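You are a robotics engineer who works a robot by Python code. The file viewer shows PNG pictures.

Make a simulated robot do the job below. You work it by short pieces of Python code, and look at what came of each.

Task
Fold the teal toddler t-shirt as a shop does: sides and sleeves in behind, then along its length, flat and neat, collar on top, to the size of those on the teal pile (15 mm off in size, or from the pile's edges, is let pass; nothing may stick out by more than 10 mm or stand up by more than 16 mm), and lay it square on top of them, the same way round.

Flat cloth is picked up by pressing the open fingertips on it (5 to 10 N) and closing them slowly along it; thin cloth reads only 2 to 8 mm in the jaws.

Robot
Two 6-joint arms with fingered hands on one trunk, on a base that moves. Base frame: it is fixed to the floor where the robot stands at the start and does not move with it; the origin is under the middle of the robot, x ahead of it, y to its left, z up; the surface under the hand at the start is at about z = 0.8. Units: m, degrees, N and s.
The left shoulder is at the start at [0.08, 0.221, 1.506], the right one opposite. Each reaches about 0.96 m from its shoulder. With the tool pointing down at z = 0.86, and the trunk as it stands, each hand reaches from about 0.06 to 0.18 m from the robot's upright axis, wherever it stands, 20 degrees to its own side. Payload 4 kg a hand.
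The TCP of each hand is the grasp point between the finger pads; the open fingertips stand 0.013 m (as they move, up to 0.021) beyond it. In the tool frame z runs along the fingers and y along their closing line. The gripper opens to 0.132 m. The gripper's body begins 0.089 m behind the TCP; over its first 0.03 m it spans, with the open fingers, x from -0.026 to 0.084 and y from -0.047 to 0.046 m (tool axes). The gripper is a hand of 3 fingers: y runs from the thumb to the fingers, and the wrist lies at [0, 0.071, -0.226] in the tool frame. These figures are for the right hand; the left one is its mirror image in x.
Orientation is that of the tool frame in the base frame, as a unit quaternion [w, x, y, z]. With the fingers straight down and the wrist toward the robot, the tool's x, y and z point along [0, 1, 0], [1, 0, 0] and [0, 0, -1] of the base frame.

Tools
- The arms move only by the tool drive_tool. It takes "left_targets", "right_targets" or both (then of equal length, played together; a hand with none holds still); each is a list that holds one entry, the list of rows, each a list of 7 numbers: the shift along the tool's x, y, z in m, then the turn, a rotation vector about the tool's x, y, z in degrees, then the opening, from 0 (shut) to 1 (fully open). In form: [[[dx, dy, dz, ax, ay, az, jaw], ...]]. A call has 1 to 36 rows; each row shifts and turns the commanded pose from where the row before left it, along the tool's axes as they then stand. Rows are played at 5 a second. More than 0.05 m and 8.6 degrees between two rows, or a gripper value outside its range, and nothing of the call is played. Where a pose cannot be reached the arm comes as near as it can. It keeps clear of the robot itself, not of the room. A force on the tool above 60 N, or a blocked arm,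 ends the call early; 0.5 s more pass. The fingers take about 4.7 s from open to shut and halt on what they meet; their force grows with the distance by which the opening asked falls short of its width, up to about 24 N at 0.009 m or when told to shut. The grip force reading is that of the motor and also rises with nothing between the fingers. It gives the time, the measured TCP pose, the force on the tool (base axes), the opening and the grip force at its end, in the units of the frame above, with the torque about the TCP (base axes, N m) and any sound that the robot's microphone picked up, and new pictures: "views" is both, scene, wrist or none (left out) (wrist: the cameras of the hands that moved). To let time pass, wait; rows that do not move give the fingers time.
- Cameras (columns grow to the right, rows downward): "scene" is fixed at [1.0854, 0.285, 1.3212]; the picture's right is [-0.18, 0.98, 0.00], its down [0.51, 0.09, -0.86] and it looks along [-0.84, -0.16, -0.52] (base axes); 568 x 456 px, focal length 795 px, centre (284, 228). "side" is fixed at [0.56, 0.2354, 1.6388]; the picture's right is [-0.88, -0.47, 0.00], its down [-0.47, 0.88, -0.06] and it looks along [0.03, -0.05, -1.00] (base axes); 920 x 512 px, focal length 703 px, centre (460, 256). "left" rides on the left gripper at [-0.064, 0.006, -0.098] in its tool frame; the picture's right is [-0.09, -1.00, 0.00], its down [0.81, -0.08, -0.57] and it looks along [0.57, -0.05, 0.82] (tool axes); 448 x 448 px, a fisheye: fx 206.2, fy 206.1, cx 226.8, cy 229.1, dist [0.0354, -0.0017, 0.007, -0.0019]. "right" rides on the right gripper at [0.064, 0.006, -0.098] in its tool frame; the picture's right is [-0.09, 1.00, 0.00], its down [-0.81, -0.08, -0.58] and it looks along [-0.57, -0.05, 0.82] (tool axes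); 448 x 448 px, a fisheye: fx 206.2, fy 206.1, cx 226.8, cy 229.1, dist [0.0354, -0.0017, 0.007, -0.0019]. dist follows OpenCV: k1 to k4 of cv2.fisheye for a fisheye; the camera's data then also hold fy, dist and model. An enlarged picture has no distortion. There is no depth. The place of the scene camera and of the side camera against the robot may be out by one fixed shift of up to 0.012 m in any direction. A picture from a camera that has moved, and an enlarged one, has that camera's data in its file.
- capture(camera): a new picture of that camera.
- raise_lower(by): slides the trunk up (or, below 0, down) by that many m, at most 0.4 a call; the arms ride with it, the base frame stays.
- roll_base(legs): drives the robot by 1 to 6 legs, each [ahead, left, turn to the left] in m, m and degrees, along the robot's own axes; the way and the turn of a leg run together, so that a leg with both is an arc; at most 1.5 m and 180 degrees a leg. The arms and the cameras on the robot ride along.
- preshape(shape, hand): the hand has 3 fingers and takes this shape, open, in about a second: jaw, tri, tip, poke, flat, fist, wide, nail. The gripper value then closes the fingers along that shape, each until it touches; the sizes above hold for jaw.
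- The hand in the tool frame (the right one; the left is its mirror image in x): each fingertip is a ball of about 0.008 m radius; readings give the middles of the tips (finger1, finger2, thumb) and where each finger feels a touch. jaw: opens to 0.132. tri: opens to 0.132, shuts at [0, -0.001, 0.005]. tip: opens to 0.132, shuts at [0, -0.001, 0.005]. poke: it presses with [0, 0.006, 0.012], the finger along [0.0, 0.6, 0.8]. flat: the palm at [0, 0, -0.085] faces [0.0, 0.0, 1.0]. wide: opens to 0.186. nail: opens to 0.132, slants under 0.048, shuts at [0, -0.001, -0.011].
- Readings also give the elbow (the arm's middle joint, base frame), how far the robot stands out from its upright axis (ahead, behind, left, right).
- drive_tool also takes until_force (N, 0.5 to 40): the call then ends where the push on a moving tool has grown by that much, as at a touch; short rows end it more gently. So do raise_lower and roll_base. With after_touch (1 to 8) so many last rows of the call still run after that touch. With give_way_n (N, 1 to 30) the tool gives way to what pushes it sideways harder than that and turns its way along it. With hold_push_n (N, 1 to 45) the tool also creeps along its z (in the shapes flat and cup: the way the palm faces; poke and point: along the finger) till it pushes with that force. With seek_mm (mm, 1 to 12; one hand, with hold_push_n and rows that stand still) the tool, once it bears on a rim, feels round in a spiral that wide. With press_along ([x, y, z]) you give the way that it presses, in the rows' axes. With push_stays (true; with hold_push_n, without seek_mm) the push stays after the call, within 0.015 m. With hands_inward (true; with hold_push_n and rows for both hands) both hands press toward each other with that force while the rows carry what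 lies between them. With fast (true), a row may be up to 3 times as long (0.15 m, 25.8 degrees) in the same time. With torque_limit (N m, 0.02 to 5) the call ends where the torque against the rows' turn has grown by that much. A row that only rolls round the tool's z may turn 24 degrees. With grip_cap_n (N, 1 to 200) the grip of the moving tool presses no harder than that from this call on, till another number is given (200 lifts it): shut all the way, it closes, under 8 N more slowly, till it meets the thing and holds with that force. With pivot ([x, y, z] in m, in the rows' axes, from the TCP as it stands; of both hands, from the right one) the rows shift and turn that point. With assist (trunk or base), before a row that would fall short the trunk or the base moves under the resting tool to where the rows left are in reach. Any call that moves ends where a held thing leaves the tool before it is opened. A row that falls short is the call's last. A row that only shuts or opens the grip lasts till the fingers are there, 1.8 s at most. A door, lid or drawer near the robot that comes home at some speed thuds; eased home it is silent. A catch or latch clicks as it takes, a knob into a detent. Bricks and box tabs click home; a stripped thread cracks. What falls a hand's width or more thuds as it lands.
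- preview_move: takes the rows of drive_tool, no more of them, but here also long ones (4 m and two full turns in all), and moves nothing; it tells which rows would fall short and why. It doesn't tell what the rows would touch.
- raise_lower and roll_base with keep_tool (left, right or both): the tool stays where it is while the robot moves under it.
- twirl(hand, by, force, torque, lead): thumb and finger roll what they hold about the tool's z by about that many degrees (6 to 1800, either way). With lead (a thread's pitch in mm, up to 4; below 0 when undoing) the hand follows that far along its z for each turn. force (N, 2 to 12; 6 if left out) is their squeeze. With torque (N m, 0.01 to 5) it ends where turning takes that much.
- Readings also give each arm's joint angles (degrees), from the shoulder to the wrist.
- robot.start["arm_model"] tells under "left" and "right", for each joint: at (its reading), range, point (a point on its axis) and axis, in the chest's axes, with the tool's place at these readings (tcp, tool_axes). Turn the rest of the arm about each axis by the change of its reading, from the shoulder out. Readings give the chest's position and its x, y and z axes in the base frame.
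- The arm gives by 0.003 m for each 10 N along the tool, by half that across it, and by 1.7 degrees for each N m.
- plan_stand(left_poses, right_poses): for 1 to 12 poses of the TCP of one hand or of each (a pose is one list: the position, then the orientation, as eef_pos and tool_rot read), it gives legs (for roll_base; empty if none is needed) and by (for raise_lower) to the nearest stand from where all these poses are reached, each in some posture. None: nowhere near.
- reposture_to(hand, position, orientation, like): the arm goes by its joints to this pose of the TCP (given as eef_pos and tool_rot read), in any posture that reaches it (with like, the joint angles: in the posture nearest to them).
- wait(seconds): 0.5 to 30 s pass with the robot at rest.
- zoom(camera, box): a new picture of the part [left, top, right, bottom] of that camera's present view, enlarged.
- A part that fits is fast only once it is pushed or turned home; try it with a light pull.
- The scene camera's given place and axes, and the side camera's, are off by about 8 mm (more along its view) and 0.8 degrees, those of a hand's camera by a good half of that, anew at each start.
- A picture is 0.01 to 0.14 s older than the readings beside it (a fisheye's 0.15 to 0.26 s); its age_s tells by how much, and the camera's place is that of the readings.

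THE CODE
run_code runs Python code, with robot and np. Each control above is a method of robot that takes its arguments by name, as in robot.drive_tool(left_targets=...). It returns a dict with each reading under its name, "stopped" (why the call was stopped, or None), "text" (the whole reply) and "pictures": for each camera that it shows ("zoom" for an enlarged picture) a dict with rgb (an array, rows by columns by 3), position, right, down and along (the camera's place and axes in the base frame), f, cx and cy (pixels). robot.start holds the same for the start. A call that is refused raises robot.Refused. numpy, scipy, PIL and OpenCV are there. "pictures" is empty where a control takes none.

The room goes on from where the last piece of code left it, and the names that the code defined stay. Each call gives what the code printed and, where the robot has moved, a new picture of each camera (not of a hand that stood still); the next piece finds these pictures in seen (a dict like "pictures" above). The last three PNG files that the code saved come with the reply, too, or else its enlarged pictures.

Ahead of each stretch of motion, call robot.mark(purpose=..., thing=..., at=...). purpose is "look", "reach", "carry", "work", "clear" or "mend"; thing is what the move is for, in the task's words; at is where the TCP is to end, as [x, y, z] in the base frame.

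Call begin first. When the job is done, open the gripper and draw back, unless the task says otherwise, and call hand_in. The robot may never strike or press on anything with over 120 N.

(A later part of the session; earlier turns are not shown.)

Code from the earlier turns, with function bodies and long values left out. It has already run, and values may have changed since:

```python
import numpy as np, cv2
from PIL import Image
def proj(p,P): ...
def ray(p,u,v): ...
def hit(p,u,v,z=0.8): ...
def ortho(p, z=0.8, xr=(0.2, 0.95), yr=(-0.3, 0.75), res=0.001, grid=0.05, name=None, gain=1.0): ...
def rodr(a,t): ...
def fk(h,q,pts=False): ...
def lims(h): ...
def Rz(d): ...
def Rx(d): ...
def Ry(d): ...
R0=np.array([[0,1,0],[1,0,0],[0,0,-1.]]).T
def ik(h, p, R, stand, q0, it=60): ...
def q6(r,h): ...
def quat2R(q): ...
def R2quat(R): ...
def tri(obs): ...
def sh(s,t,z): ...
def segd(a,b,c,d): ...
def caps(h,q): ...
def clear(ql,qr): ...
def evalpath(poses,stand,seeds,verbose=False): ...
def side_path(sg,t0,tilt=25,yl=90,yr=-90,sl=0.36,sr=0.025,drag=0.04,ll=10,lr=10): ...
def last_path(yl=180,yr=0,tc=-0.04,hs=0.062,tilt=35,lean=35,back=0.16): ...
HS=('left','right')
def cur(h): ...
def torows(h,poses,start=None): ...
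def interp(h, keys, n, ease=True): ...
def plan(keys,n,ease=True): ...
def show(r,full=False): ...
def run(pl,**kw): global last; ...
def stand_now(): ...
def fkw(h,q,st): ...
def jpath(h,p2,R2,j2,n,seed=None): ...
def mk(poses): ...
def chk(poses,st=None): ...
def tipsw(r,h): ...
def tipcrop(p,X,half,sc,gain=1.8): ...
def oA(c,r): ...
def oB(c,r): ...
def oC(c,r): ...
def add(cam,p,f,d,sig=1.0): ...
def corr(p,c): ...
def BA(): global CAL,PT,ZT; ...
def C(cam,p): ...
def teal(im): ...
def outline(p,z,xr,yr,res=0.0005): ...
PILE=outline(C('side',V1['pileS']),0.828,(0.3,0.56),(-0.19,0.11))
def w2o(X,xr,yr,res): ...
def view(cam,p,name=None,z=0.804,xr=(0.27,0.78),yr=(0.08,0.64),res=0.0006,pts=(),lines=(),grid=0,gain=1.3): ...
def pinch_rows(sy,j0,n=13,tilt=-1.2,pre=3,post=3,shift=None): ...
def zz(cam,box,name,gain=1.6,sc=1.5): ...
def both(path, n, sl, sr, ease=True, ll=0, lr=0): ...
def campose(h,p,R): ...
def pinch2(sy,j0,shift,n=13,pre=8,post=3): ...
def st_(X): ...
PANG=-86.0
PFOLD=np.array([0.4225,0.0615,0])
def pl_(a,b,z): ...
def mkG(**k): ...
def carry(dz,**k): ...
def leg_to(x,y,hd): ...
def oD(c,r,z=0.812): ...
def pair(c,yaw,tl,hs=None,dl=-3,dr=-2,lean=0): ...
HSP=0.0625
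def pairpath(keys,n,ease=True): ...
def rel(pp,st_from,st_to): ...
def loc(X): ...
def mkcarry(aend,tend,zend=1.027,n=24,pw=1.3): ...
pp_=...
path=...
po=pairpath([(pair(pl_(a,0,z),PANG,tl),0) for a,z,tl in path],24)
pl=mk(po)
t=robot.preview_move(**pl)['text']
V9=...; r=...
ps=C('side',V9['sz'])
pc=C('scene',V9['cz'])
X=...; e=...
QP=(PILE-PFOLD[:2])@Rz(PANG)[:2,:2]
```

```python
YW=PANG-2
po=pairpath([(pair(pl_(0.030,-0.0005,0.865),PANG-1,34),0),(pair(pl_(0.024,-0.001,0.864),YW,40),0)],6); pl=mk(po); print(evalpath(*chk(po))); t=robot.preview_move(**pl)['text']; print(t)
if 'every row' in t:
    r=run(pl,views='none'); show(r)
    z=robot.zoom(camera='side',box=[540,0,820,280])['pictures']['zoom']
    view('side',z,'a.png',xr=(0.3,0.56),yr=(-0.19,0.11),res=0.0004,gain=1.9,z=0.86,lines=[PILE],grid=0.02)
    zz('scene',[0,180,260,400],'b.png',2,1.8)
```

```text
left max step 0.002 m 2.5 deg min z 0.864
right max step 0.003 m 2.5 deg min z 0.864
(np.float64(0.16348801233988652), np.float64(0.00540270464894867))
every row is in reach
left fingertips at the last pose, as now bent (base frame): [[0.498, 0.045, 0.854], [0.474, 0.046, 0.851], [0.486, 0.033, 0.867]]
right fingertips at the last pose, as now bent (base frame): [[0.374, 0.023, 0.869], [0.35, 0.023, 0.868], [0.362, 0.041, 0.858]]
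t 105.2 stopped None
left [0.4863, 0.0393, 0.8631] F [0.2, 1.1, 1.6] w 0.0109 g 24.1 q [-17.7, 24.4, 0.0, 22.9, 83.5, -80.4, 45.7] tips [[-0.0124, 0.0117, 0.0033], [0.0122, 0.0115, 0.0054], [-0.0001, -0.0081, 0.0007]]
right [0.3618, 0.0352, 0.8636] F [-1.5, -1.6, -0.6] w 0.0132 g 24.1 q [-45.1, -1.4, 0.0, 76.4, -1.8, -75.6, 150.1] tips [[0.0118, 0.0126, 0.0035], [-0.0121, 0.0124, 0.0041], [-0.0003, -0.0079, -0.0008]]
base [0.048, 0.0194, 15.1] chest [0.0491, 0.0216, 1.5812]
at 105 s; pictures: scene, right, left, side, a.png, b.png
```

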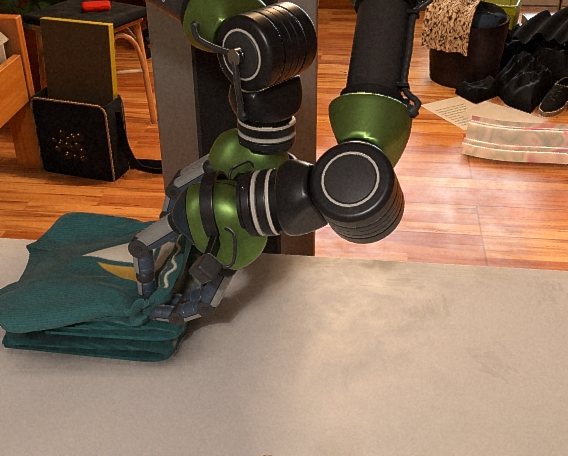

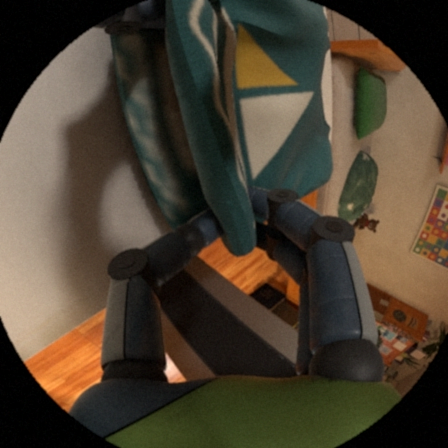

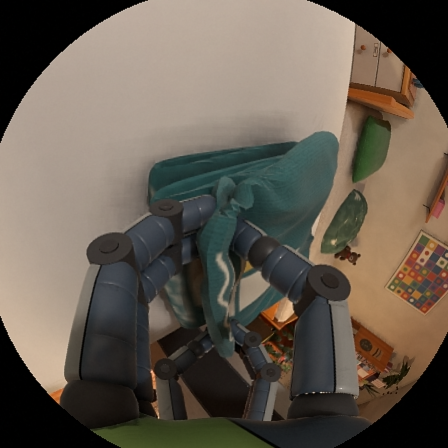

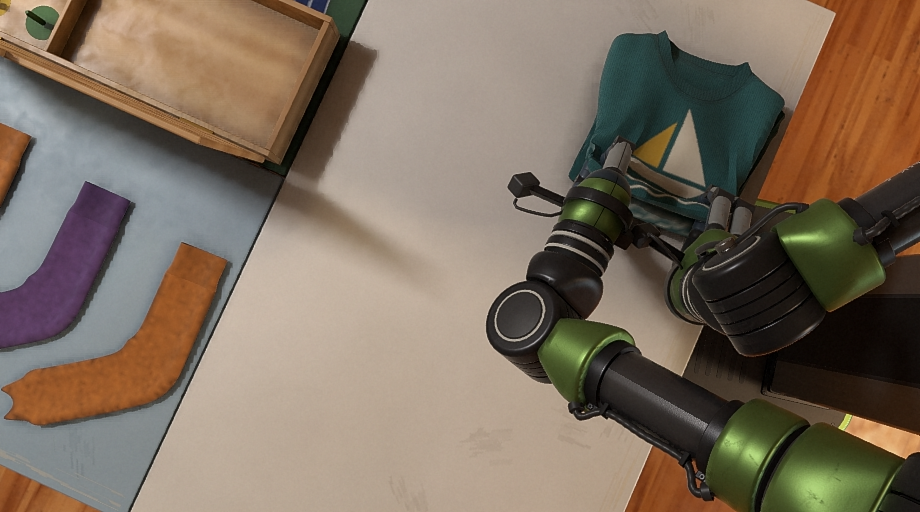

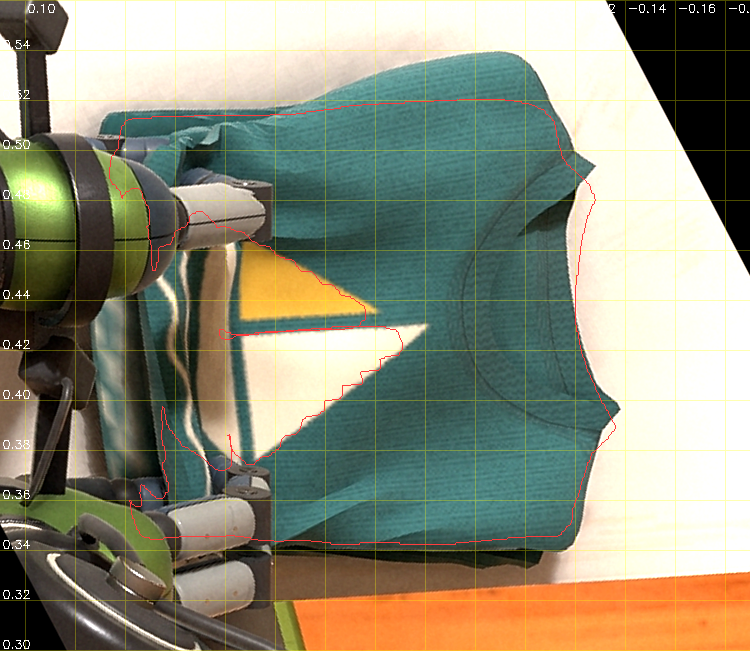

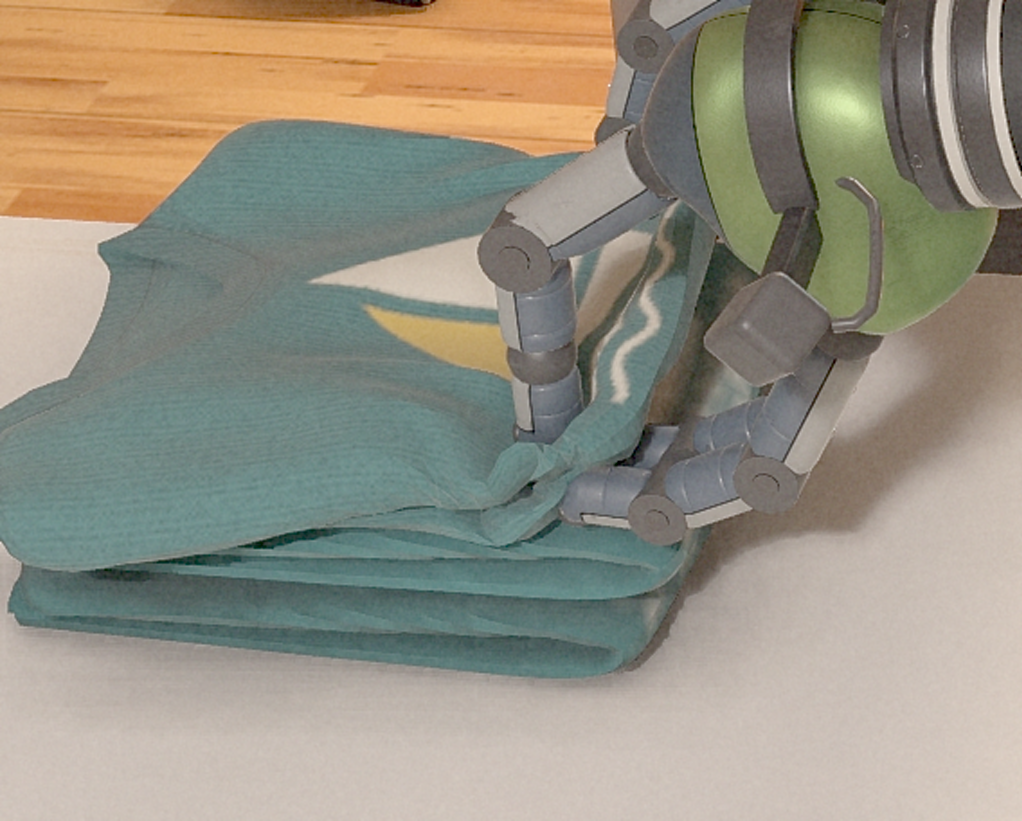

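```python
robot.mark(purpose='clear',thing='folded teal toddler t-shirt on the pile',at=[float(v) for v in pl_(0.0,HSP,0.95)])
path=[(0.015,0.868,34,0.18),(0.004,0.872,27,0.36),(-0.012,0.878,18,0.46),(-0.018,0.905,9,0.46),(-0.005,0.955,3,0.46)]
po=pairpath([(pair(pl_(a,-0.001,z),YW,tl,hs=HSP+(0.01 if z>0.95 else 0)),j) for a,z,tl,j in path],16,ease=False); pl=mk(po); print(evalpath(*chk(po))); t=robot.preview_move(**pl)['text']; print(t)
if 'every row' in t:
    r=run(pl,views='both'); show(r)
    V10=dict(r['pictures']); V10['cz']=zz('scene',[0,180,260,400],'a.png',2,1.8);V10['sz']=robot.zoom(camera='side',box=[540,0,820,280])['pictures']['zoom']
    view('side',V10['sz'],'b.png',xr=(0.3,0.56),yr=(-0.19,0.11),res=0.0004,gain=1.9,z=0.86,lines=[PILE],grid=0.02)
    zz('left',[170,100,380,330],'c.png',2.2,1.8)
```

```text
left max step 0.020 m 2.8 deg min z 0.865
right max step 0.020 m 2.8 deg min z 0.865
(np.float64(10.4219160385469), np.float64(0.005139888371053853))
every row is in reach
left fingertips at the last pose, as now bent (base frame): [[0.506, 0.08, 0.951], [0.482, 0.081, 0.95], [0.494, 0.061, 0.954]]
right fingertips at the last pose, as now bent (base frame): [[0.36, 0.051, 0.952], [0.336, 0.051, 0.952], [0.348, 0.072, 0.954]]
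t 109.1 stopped None
left [0.4944, 0.069, 0.9547] F [-0.1, 1.0, 0.7] w 0.0602 g 0.1 q [-29.2, 9.6, 0.0, 80.2, 41.1, -81.2, 99.8] tips [[-0.0112, 0.0385, 0.0046], [0.0126, 0.0378, 0.0051], [0.0, -0.0385, 0.0039]]
right [0.3483, 0.0635, 0.9545] F [-0.2, -0.6, -0.4] w 0.0599 g 0.1 q [-32.6, -20.8, 0.0, 111.8, 25.7, -65.0, 131.9] tips [[0.0122, 0.0385, 0.0054], [-0.012, 0.0377, 0.0048], [0.0002, -0.0398, 0.0038]]
base [0.048, 0.0194, 15.1] chest [0.0487, 0.0211, 1.5812]
at 109 s; pictures: scene, right, left, side, a.png, b.png, c.png
```

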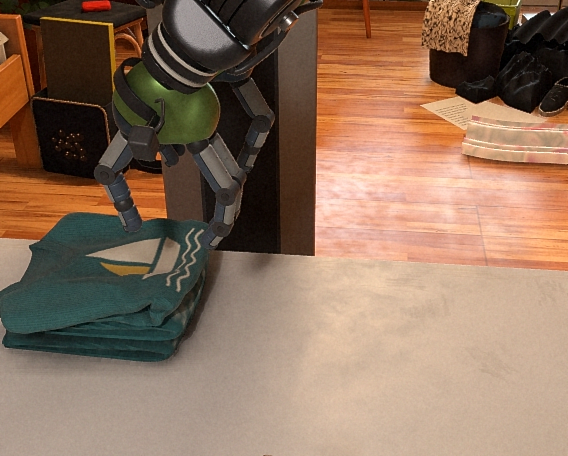

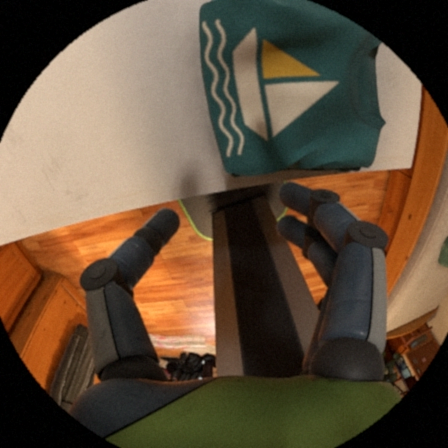

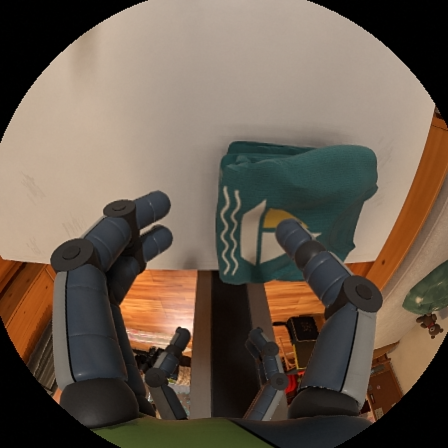

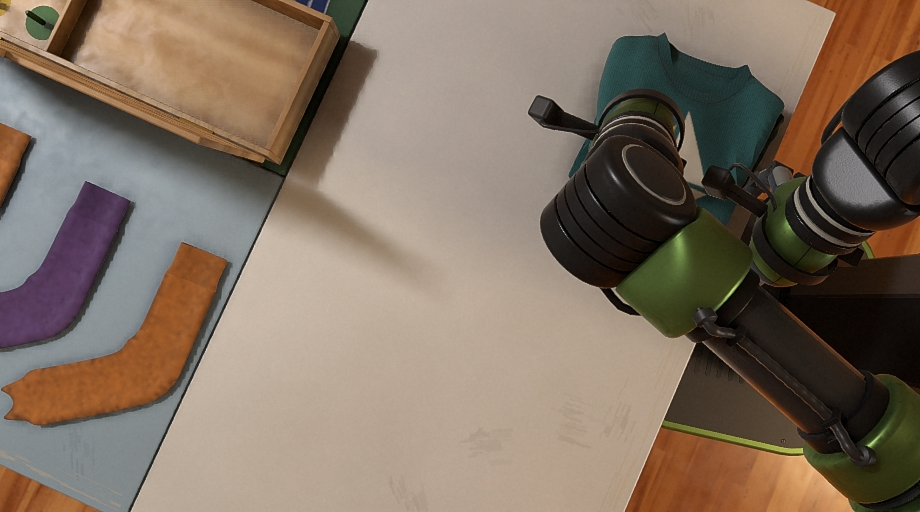

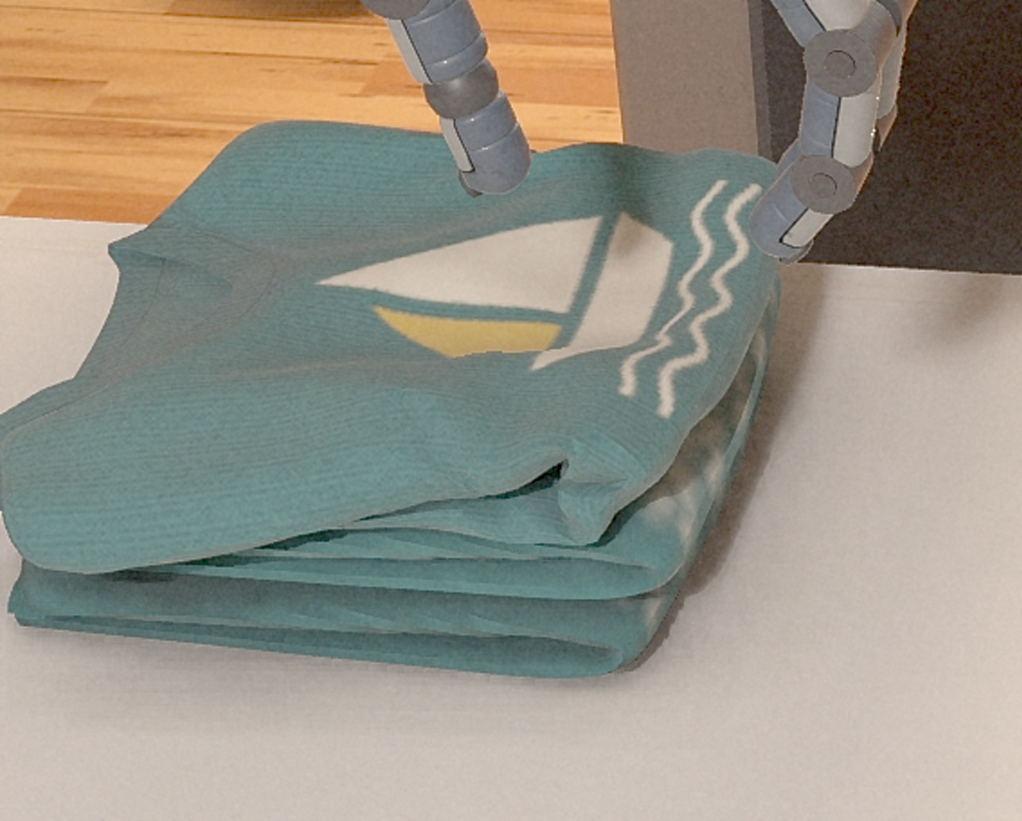

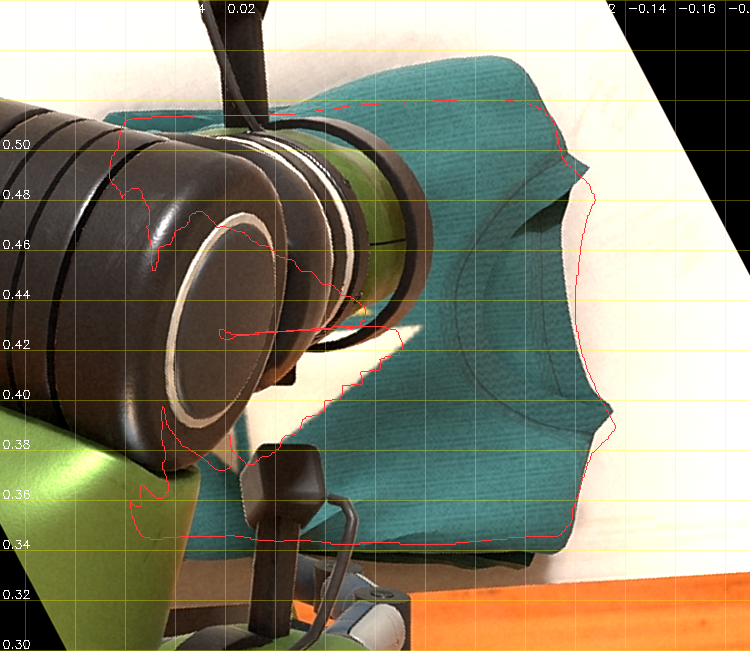

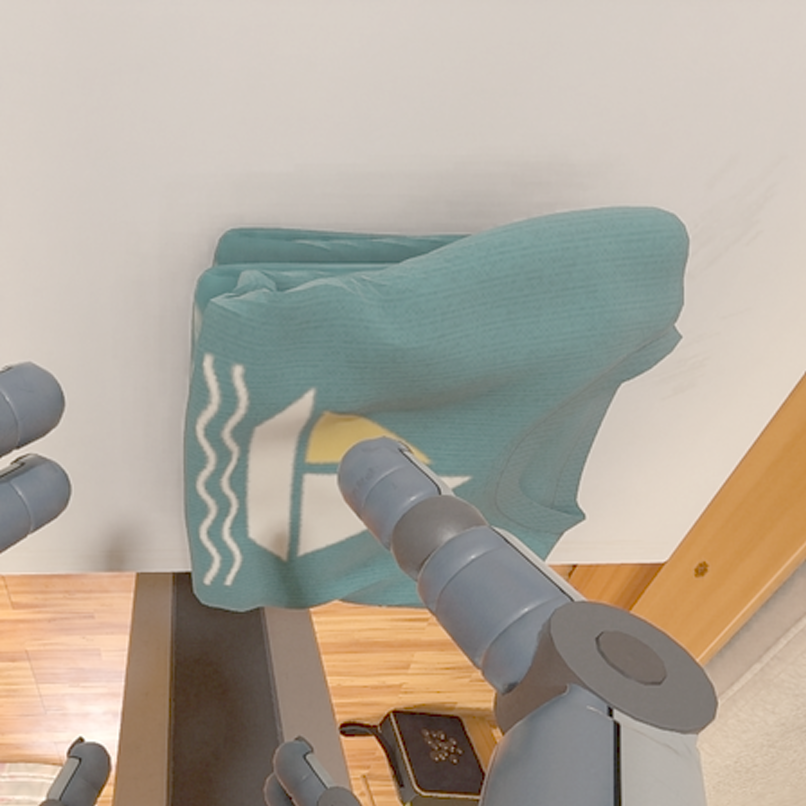

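```python
V10['rz']=zz('right',[185,0,400,200],'a.png',2.2,2.0)
V10['lz']=robot.zoom(camera='left',box=[200,125,390,300])['pictures']['zoom']
def gray(p): 
    g=cv2.cvtColor(p['rgb'],cv2.COLOR_RGB2GRAY).astype(np.float32); return np.log(g+8)
def sweep(views,zs=np.arange(0.828,0.90,0.001),res=0.001,win=7,ar=(-0.02,0.215),br=(-0.115,0.12)):
    A,B=np.meshgrid(np.arange(*ar,res),np.arange(br[1],br[0],-res))
    XY=PFOLD[:2]+np.stack([A,B],-1)@Rz(PANG)[:2,:2].T; sc=[]
    gs=[cv2.GaussianBlur(gray(p),(0,0),1.2) for p in views]
    for z in zs:
        ims=[]
        for p,g in zip(views,gs):
            uv=proj(p,np.dstack([XY,np.full(A.shape,z)])).astype(np.float32)
            im=cv2.remap(g,uv[...,0]-.5,uv[...,1]-.5,cv2.INTER_LINEAR); im=im-cv2.GaussianBlur(im,(0,0),4); ims.append(im)
        s=0;n=0
        for i in range(len(ims)):
            for j in range(i):
                f=lambda x: cv2.GaussianBlur(x,(0,0),win)
                s=s+f(ims[i]*ims[j])/np.sqrt(f(ims[i]**2)*f(ims[j]**2)+1e-9); n+=1
        sc.append(s/n)
    sc=np.array(sc); return A,B,zs[sc.argmax(0)],sc.max(0)
def hshow(A,B,Z,Sx,name,thr=0.3):
    im=cv2.applyColorMap(np.clip((Z-0.83)/0.07*255,0,255).astype(np.uint8),cv2.COLORMAP_JET)[...,::-1].copy(); im[Sx<thr]=40
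    im=cv2.resize(im,None,fx=4,fy=4,interpolation=cv2.INTER_NEAREST)
    for i in range(10,Z.shape[0],14):
        for j in range(10,Z.shape[1],14):
            if Sx[i,j]>=thr: cv2.putText(im,'%d'%round((Z[i,j]-0.834)*1000),(j*4-10,i*4+5),0,0.5,(0,0,0),2)
    Image.fromarray(im).save(name)
A,B,Z,Sx=sweep([C('scene',V10['cz']),C('right',V10['rz']),C('left',V10['lz'])],win=5); hshow(A,B,Z,Sx,'b.png',0.25)
A,B,Z,Sx=sweep([C('side',V10['sz']),C('right',V10['rz'])],win=5); hshow(A,B,Z,Sx,'c.png',0.4)
```

```text
at 109 s; pictures: a.png, b.png, c.png
```

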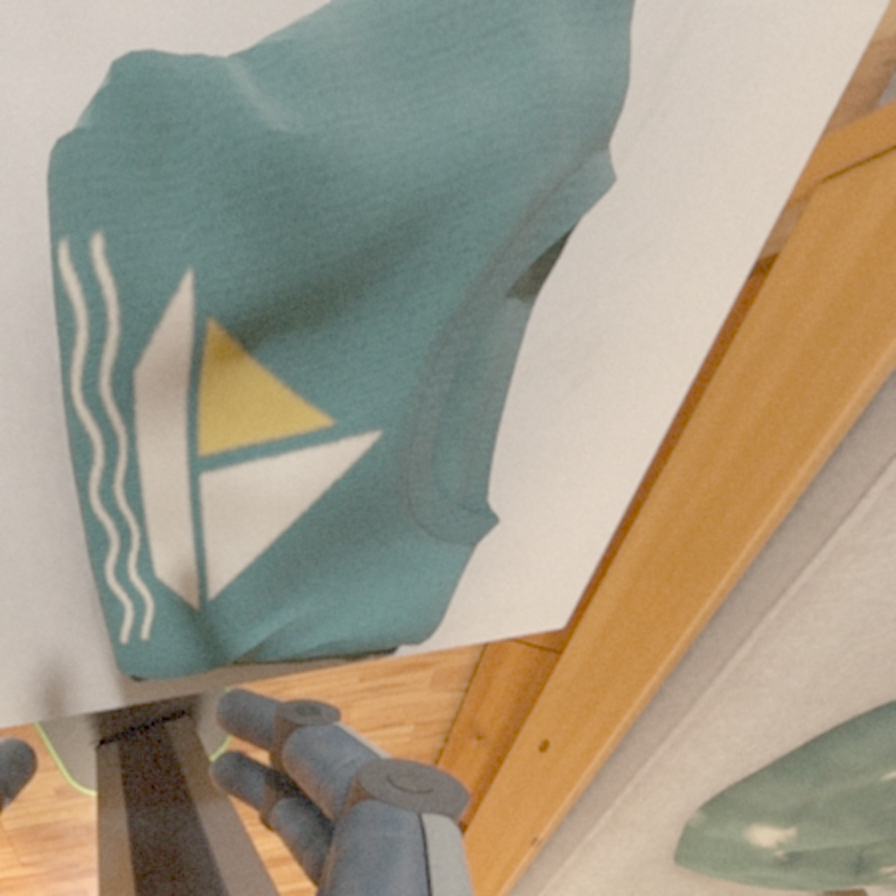

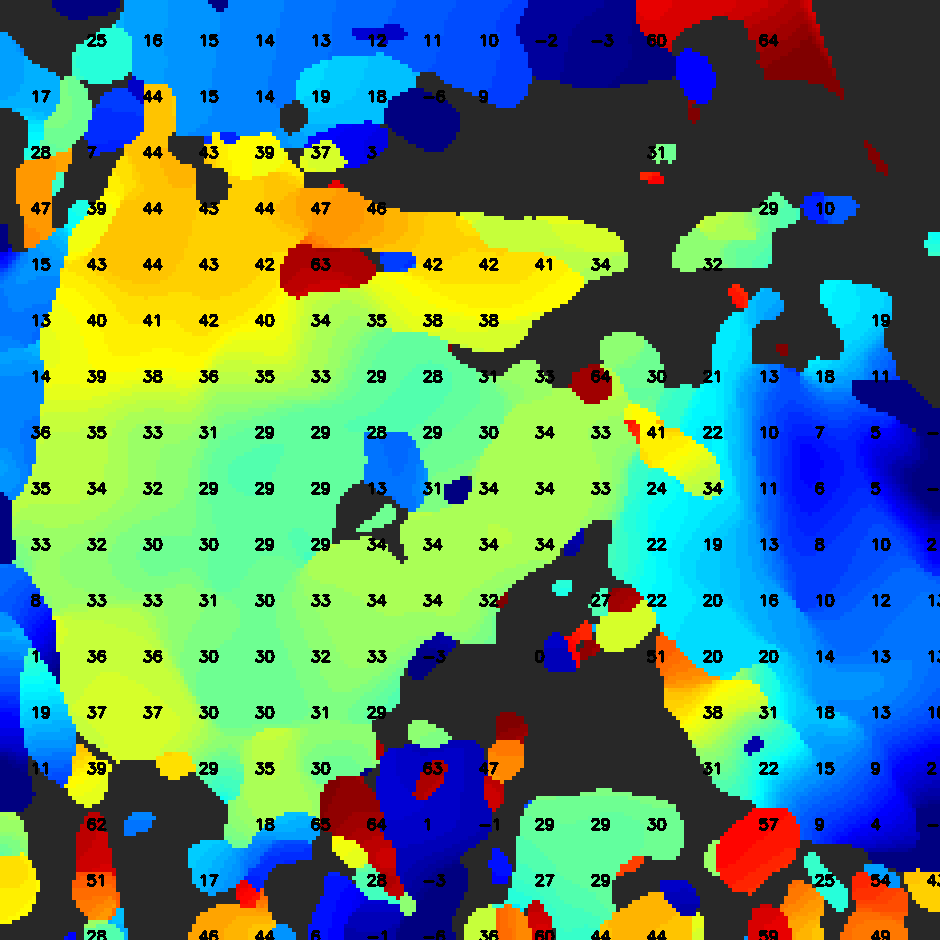

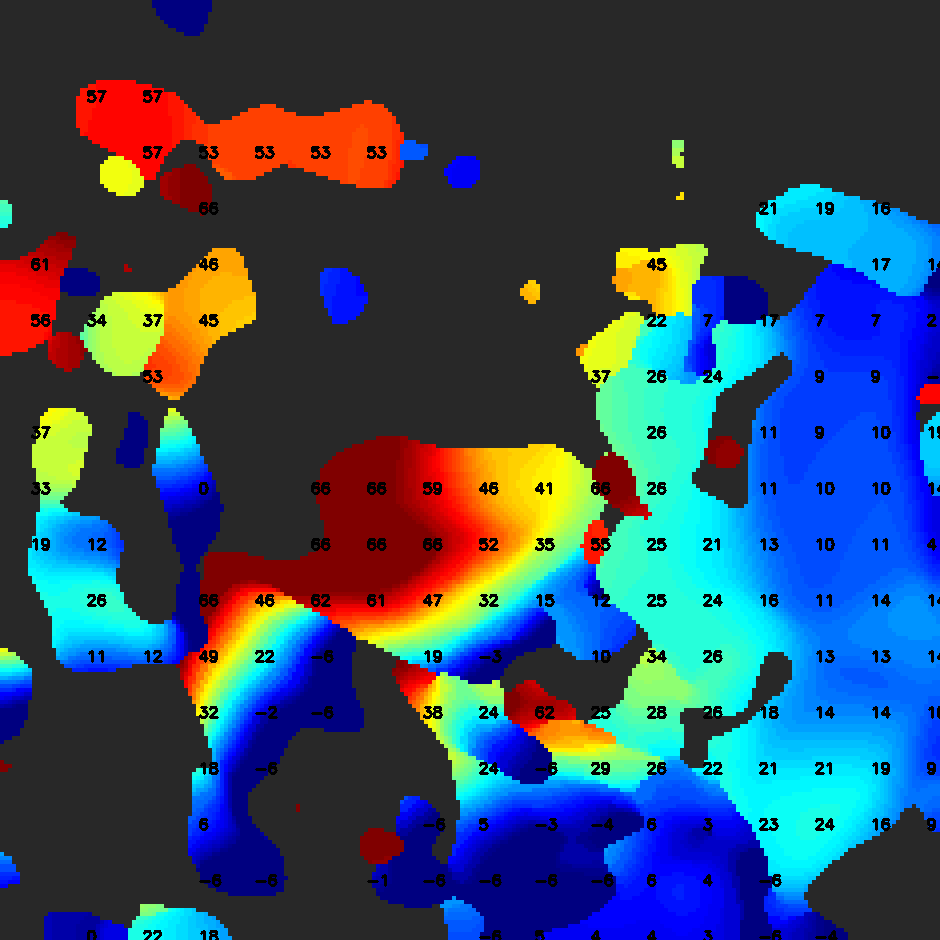

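```python
def hand(h,a,b,z,dyaw=0,tb=0,ta=0):
    # tb: tips lean toward +b; ta: tips lean toward the collar
    F=Rz(PANG); base=Rz(180) if h=='left' else np.eye(3)
    return pl_(a,b,z),F@Rx(tb)@Ry(-ta)@Rz(dyaw)@base@R0
J4=0.046/0.132
def tipsat(p,R,w=0.046): return [pp_(p+R@np.array(t)) for t in ([0.012,w/2+0.008,0.005],[-0.012,w/2+0.008,0.005],[0,-w/2-0.008,0.004])]
for h,args in (('left',(0.12,0.086,0.851,-16)),('right',(0.122,-0.101,0.851,-7))): print(h,tipsat(*hand(h,*args)))
KL=[hand('left',0.07,0.125,0.925,-10),hand('left',0.12,0.136,0.885,-16),hand('left',0.12,0.132,0.851,-16)]
KR=[hand('right',0.07,-0.12,0.925,-5,6),hand('right',0.122,-0.135,0.885,-7,6),hand('right',0.122,-0.13,0.851,-7,6)]
po={'left':interp('left',[k_+(J4,) for k_ in KL],13),'right':interp('right',[k_+(J4,) for k_ in KR],13)}
pl=mk(po); print(evalpath(*chk(po),verbose=True)); print(robot.preview_move(**pl)['text'])
```

```text
left [array([0.0869, 0.083 , 0.846 ]), array([0.0935, 0.1061, 0.846 ]), array([0.1498, 0.0775, 0.847 ])]
right [array([ 0.1542, -0.0929,  0.846 ]), array([ 0.1513, -0.1167,  0.846 ]), array([ 0.0912, -0.0972,  0.847 ])]
left max step 0.022 m 1.7 deg min z 0.851
right max step 0.023 m 1.9 deg min z 0.851
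[-30.  13.  75.  41. -80.  99.] [-32. -23. 112.  26. -63. 130.] 0.048
[-31.  16.  70.  41. -78.  98.] [-31. -27. 114.  27. -60. 127.] 0.073
[-33.  20.  64.  41. -76.  96.] [-29. -30. 115.  29. -57. 123.] 0.095
[-34.  24.  56.  41. -73.  94.] [-27. -34. 115.  32. -53. 118.] 0.118
[-36.  28.  48.  42. -70.  92.] [-23. -37. 114.  36. -51. 111.] 0.14
[-37.  33.  37.  43. -66.  87.] [-17. -39. 113.  39. -52. 103.] 0.152
[-39.  45.  12.  48. -57.  76.] [ -9. -40. 111.  42. -54.  94.] 0.16
[-39.  52.   2.  52. -52.  69.] [ -5. -40. 109.  44. -55.  89.] 0.182
[-39.  49.   2.  50. -53.  71.] [ -4. -39. 107.  45. -54.  87.] 0.15
[-39.  48.   2.  50. -52.  71.] [ -4. -38. 105.  45. -54.  86.] 0.147
[-39.  48.   2.  50. -52.  71.] [ -4. -38. 103.  46. -53.  85.] 0.143
[-39.  47.   2.  50. -51.  71.] [ -4. -37. 102.  46. -53.  85.] 0.138
[-40.  47.   2.  50. -51.  71.] [ -4. -36. 101.  47. -53.  84.] 0.135
(np.float64(-44.474379796786465), np.float64(0.048211756299508066))
left hand would fall short: row 8, 9, 10, 11, 12 (row 8: the arm is stretched; short by 0.012 m and 1.0 degrees; the last pose is in reach with the trunk moved by -0.15 m; with assist the robot looks for a place from which the rows are in reach)
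left fingertips at the last pose, as now bent (base frame): [[0.582, -0.014, 0.847], [0.559, -0.009, 0.847], [0.555, -0.087, 0.848]]
right fingertips at the last pose, as now bent (base frame): [[0.311, -0.108, 0.847], [0.287, -0.106, 0.844], [0.303, -0.03, 0.848]]
at 109 s; pictures: scene, side
```

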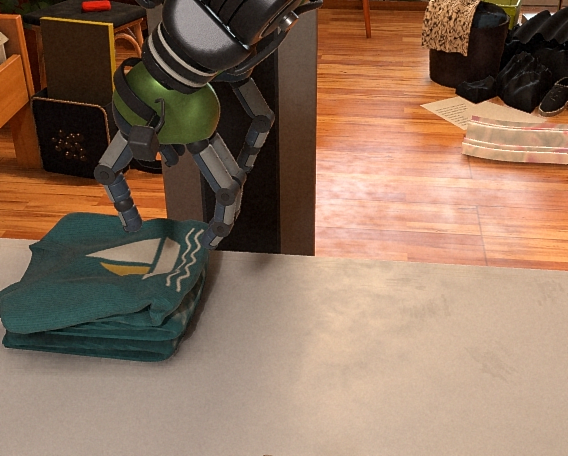

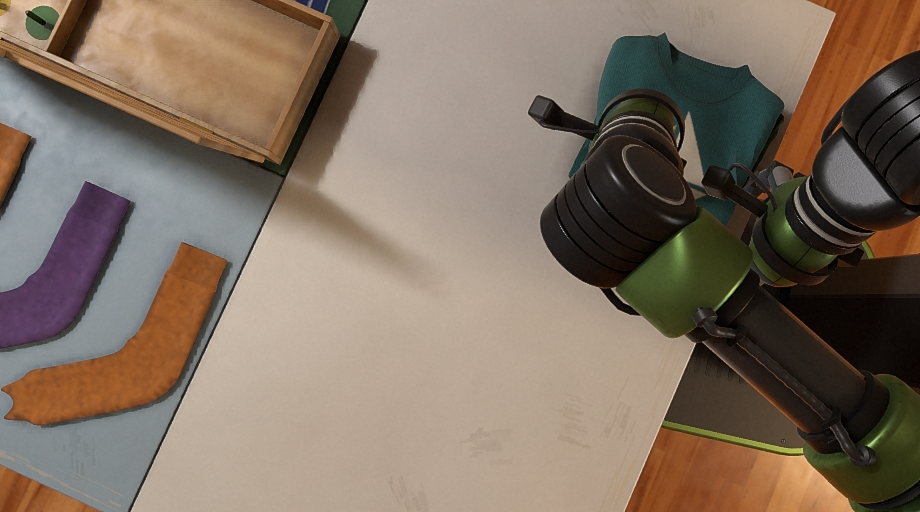

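```python
KL=[hand('left',0.12,0.132,0.955,-16)]
KR=[hand('right',0.122,-0.128,0.955,-7,6,4)]
po={'left':interp('left',[k_+(J4,) for k_ in KL],8),'right':interp('right',[k_+(J4,) for k_ in KR],8)}
pl=mk(po); print(evalpath(*chk(po),verbose=True)); t=robot.preview_move(**pl)['text']; print(t)
if 'every row' in t:
    robot.mark(purpose='mend',thing='folded teal toddler t-shirt, pat the spread shoulders in',at=[float(v) for v in pl_(0.12,0.086,0.851)])
    r=run(pl,views='both'); show(r); V11=dict(r['pictures'])
```

```text
left max step 0.021 m 1.7 deg min z 0.955
right max step 0.022 m 1.1 deg min z 0.955
[-30.  12.  77.  41. -81.  99.] [-32. -22. 112.  26. -65. 131.] 0.039
[-31.  14.  74.  41. -80.  99.] [-30. -25. 114.  26. -64. 129.] 0.053
[-33.  17.  70.  41. -79.  98.] [-29. -28. 116.  27. -62. 127.] 0.071
[-35.  20.  66.  41. -78.  97.] [-26. -32. 118.  27. -61. 124.] 0.089
[-36.  23.  60.  41. -77.  96.] [-23. -35. 120.  29. -60. 120.] 0.106
[-38.  27.  55.  41. -76.  95.] [-19. -38. 121.  30. -59. 115.] 0.122
[-39.  30.  49.  41. -74.  93.] [-15. -41. 122.  32. -59. 110.] 0.137
[-39.  33.  45.  41. -73.  92.] [-12. -42. 122.  33. -60. 106.] 0.148
(np.float64(23.787758860595396), np.float64(0.03856421455304776))
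every row is in reach
left fingertips at the last pose, as now bent (base frame): [[0.582, -0.014, 0.951], [0.558, -0.009, 0.951], [0.554, -0.087, 0.952]]
right fingertips at the last pose, as now bent (base frame): [[0.313, -0.108, 0.954], [0.289, -0.106, 0.951], [0.306, -0.03, 0.949]]
t 112.1 stopped None
left [0.562, -0.0486, 0.9553] F [0.1, 1.0, 0.5] w 0.0465 g 0.1 q [-39.6, 32.1, 0.0, 47.0, 40.9, -73.5, 92.7] tips [[-0.0127, 0.0309, 0.0052], [0.0125, 0.0313, 0.0058], [0.0006, -0.0322, 0.0036]]
right [0.3027, -0.0687, 0.9555] F [0.3, -0.4, -1.1] w 0.0454 g 0.0 q [-12.2, -43.0, 0.0, 122.9, 33.4, -58.9, 105.8] tips [[0.0115, 0.0305, 0.0051], [-0.0117, 0.0305, 0.0044], [-0.0005, -0.032, 0.0047]]
base [0.048, 0.0194, 15.1] chest [0.0484, 0.0198, 1.5811]
at 112 s; pictures: scene, right, left, side
```

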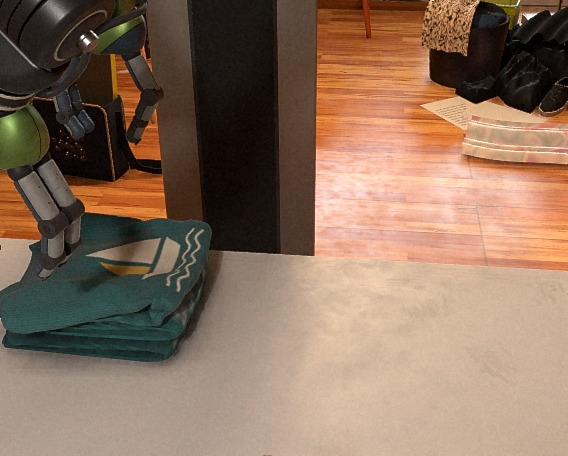

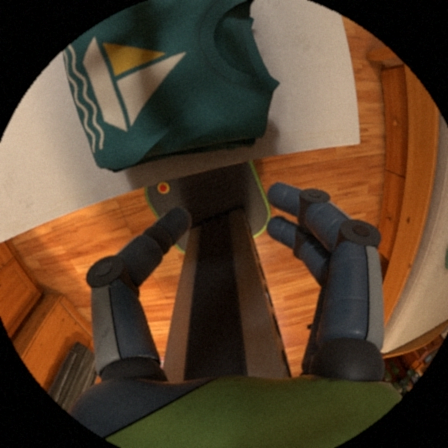

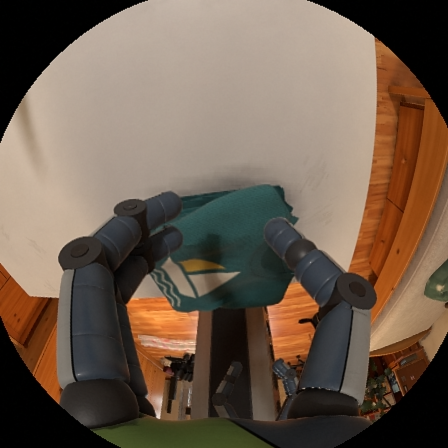

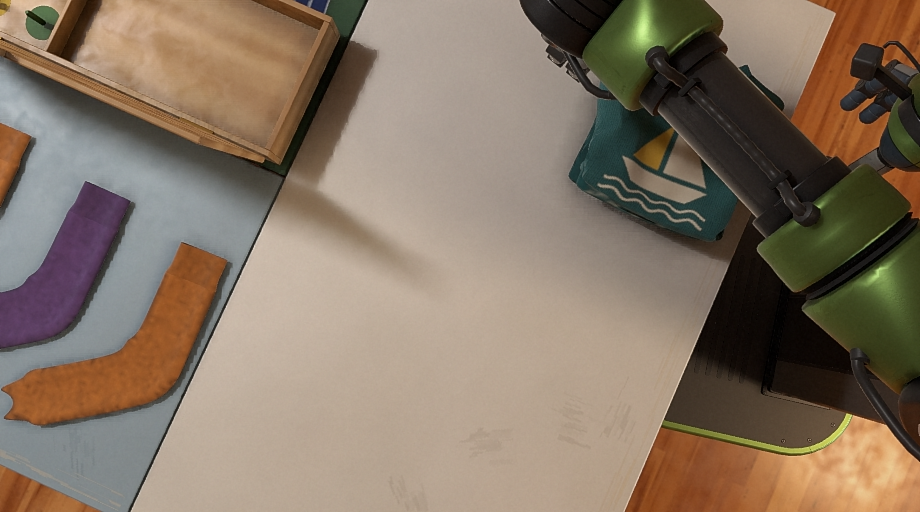

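```python
V11['sz']=robot.zoom(camera='side',box=[540,0,820,280])['pictures']['zoom']
PBOX=[pl_(0,-0.087,0),pl_(0.194,-0.087,0),pl_(0.194,0.087,0),pl_(0,0.087,0),pl_(0,-0.087,0)]
kwp=dict(xr=(0.3,0.56),yr=(-0.19,0.11),res=0.0004,gain=1.9,lines=[PBOX],grid=0.02)
view('side',V11['sz'],'a.png',z=0.858,**kwp)
V11['rz']=zz('right',[50,0,300,190],'b.png',2.4,2.0)
zz('left',[140,160,320,320],'c.png',2.4,2.0)
```

```text
at 112 s; pictures: a.png, b.png, c.png
```

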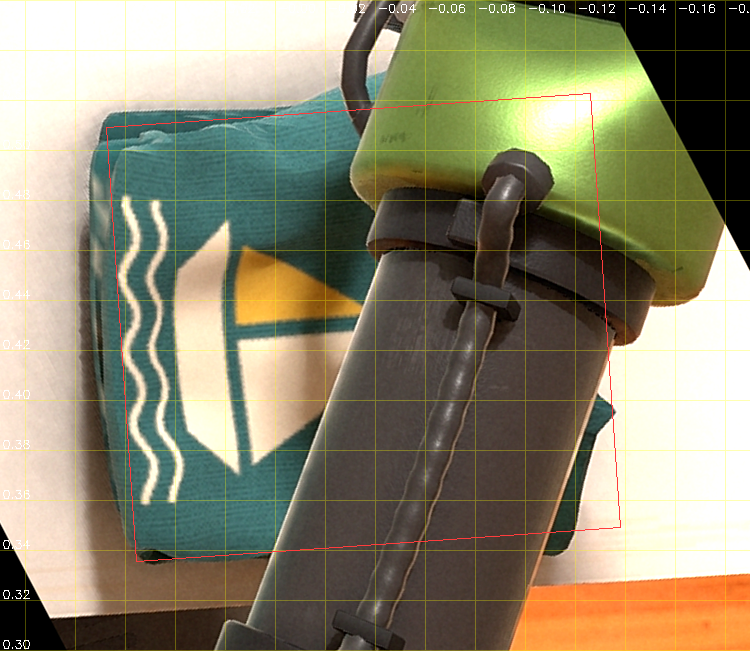

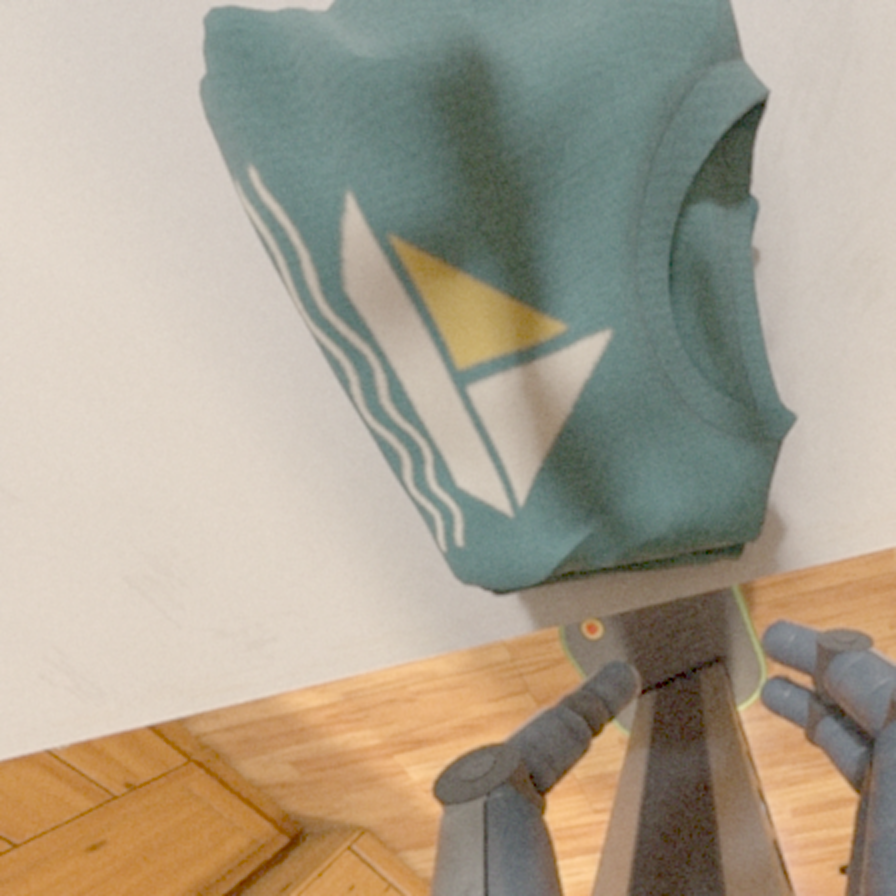

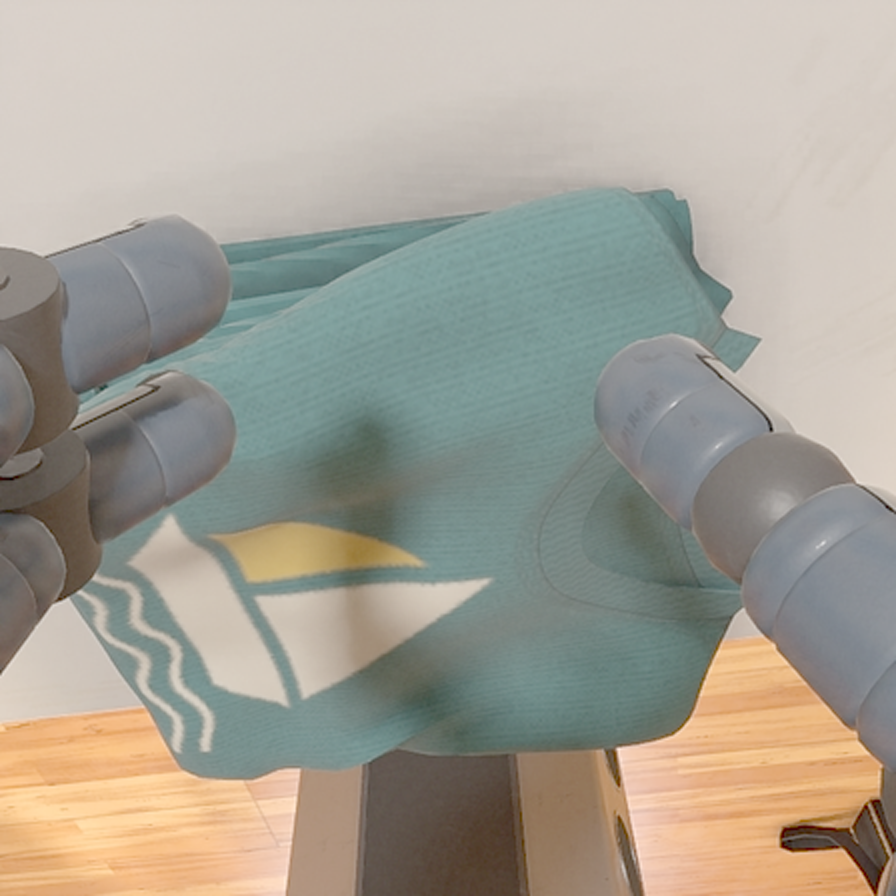

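```python
r=robot.raise_lower(by=-0.103); last=r; show(r)
po={'left':interp('left',[hand('left',0.12,0.086,0.853,-16)+(J4,)],10),'right':interp('right',[hand('right',0.122,-0.101,0.853,-7,3,2)+(J4,)],10)}
pl=mk(po); t=robot.preview_move(**pl)['text']; print(t)
if 'every row' in t:
    r=run(pl,views='both',until_force=5); show(r); V12=dict(r['pictures'])
    for h in HS: print(h,[pp_(X) for X in tipsw(r,h)])
    zz('scene',[0,180,260,400],'a.png',2,1.8);zz('right',[40,0,360,260],'b.png',2.4,1.8);zz('left',[110,150,360,380],'c.png',2.4,1.8)
```

```text
t 113.9 stopped None
left [0.5618, -0.049, 0.8533] F [0.4, 0.5, 0.6] w 0.0465 g 0.0 q [-39.7, 32.1, 0.0, 47.2, 40.8, -73.6, 92.8] tips [[-0.0127, 0.0309, 0.0052], [0.0125, 0.0313, 0.0058], [0.0006, -0.0322, 0.0036]]
right [0.3022, -0.0685, 0.8529] F [-0.4, 0.1, -0.5] w 0.0454 g 0.0 q [-12.4, -43.0, 0.0, 122.9, 33.3, -58.8, 106.0] tips [[0.0115, 0.0305, 0.0051], [-0.0117, 0.0305, 0.0044], [-0.0005, -0.032, 0.0047]]
base [0.048, 0.0194, 15.1] chest [0.048, 0.0198, 1.4781]
left max step 0.006 m 0.0 deg min z 0.853
right max step 0.003 m 0.5 deg min z 0.853
every row is in reach
left fingertips at the last pose, as now bent (base frame): [[0.536, -0.024, 0.848], [0.512, -0.019, 0.848], [0.511, -0.084, 0.849]]
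right fingertips at the last pose, as now bent (base frame): [[0.342, -0.099, 0.849], [0.318, -0.098, 0.848], [0.333, -0.036, 0.847]]
t 116.6 stopped stopped in row 10 (left hand): the force on the tool changed by as much as was asked; the commanded pose now lies on the row's line, as far along as the tool got
left [0.5237, -0.0513, 0.8535] F [-0.2, 0.8, 1.6] w 0.0465 g 0.0 q [-41.6, 24.6, 0.0, 59.4, 40.0, -76.0, 97.6] tips [[-0.0127, 0.0309, 0.0052], [0.0125, 0.0313, 0.0058], [0.0006, -0.0322, 0.0036]]
right [0.3271, -0.0676, 0.8527] F [-0.3, -0.3, -0.2] w 0.0456 g 0.0 q [-3.7, -37.8, 0.0, 121.1, 36.3, -68.6, 101.5] tips [[0.0115, 0.0305, 0.0051], [-0.0117, 0.0305, 0.0044], [-0.0005, -0.032, 0.0047]]
base [0.048, 0.0194, 15.1] chest [0.0482, 0.0199, 1.4781]
left [array([0.0933, 0.1137, 0.8482]), array([0.0861, 0.0896, 0.8477]), array([0.1504, 0.0837, 0.85  ])]
right [array([ 0.154 , -0.0964,  0.8494]), array([ 0.1511, -0.1194,  0.8487]), array([ 0.0906, -0.1004,  0.8468])]
at 117 s; pictures: scene, right, left, side, a.png, b.png, c.png
```

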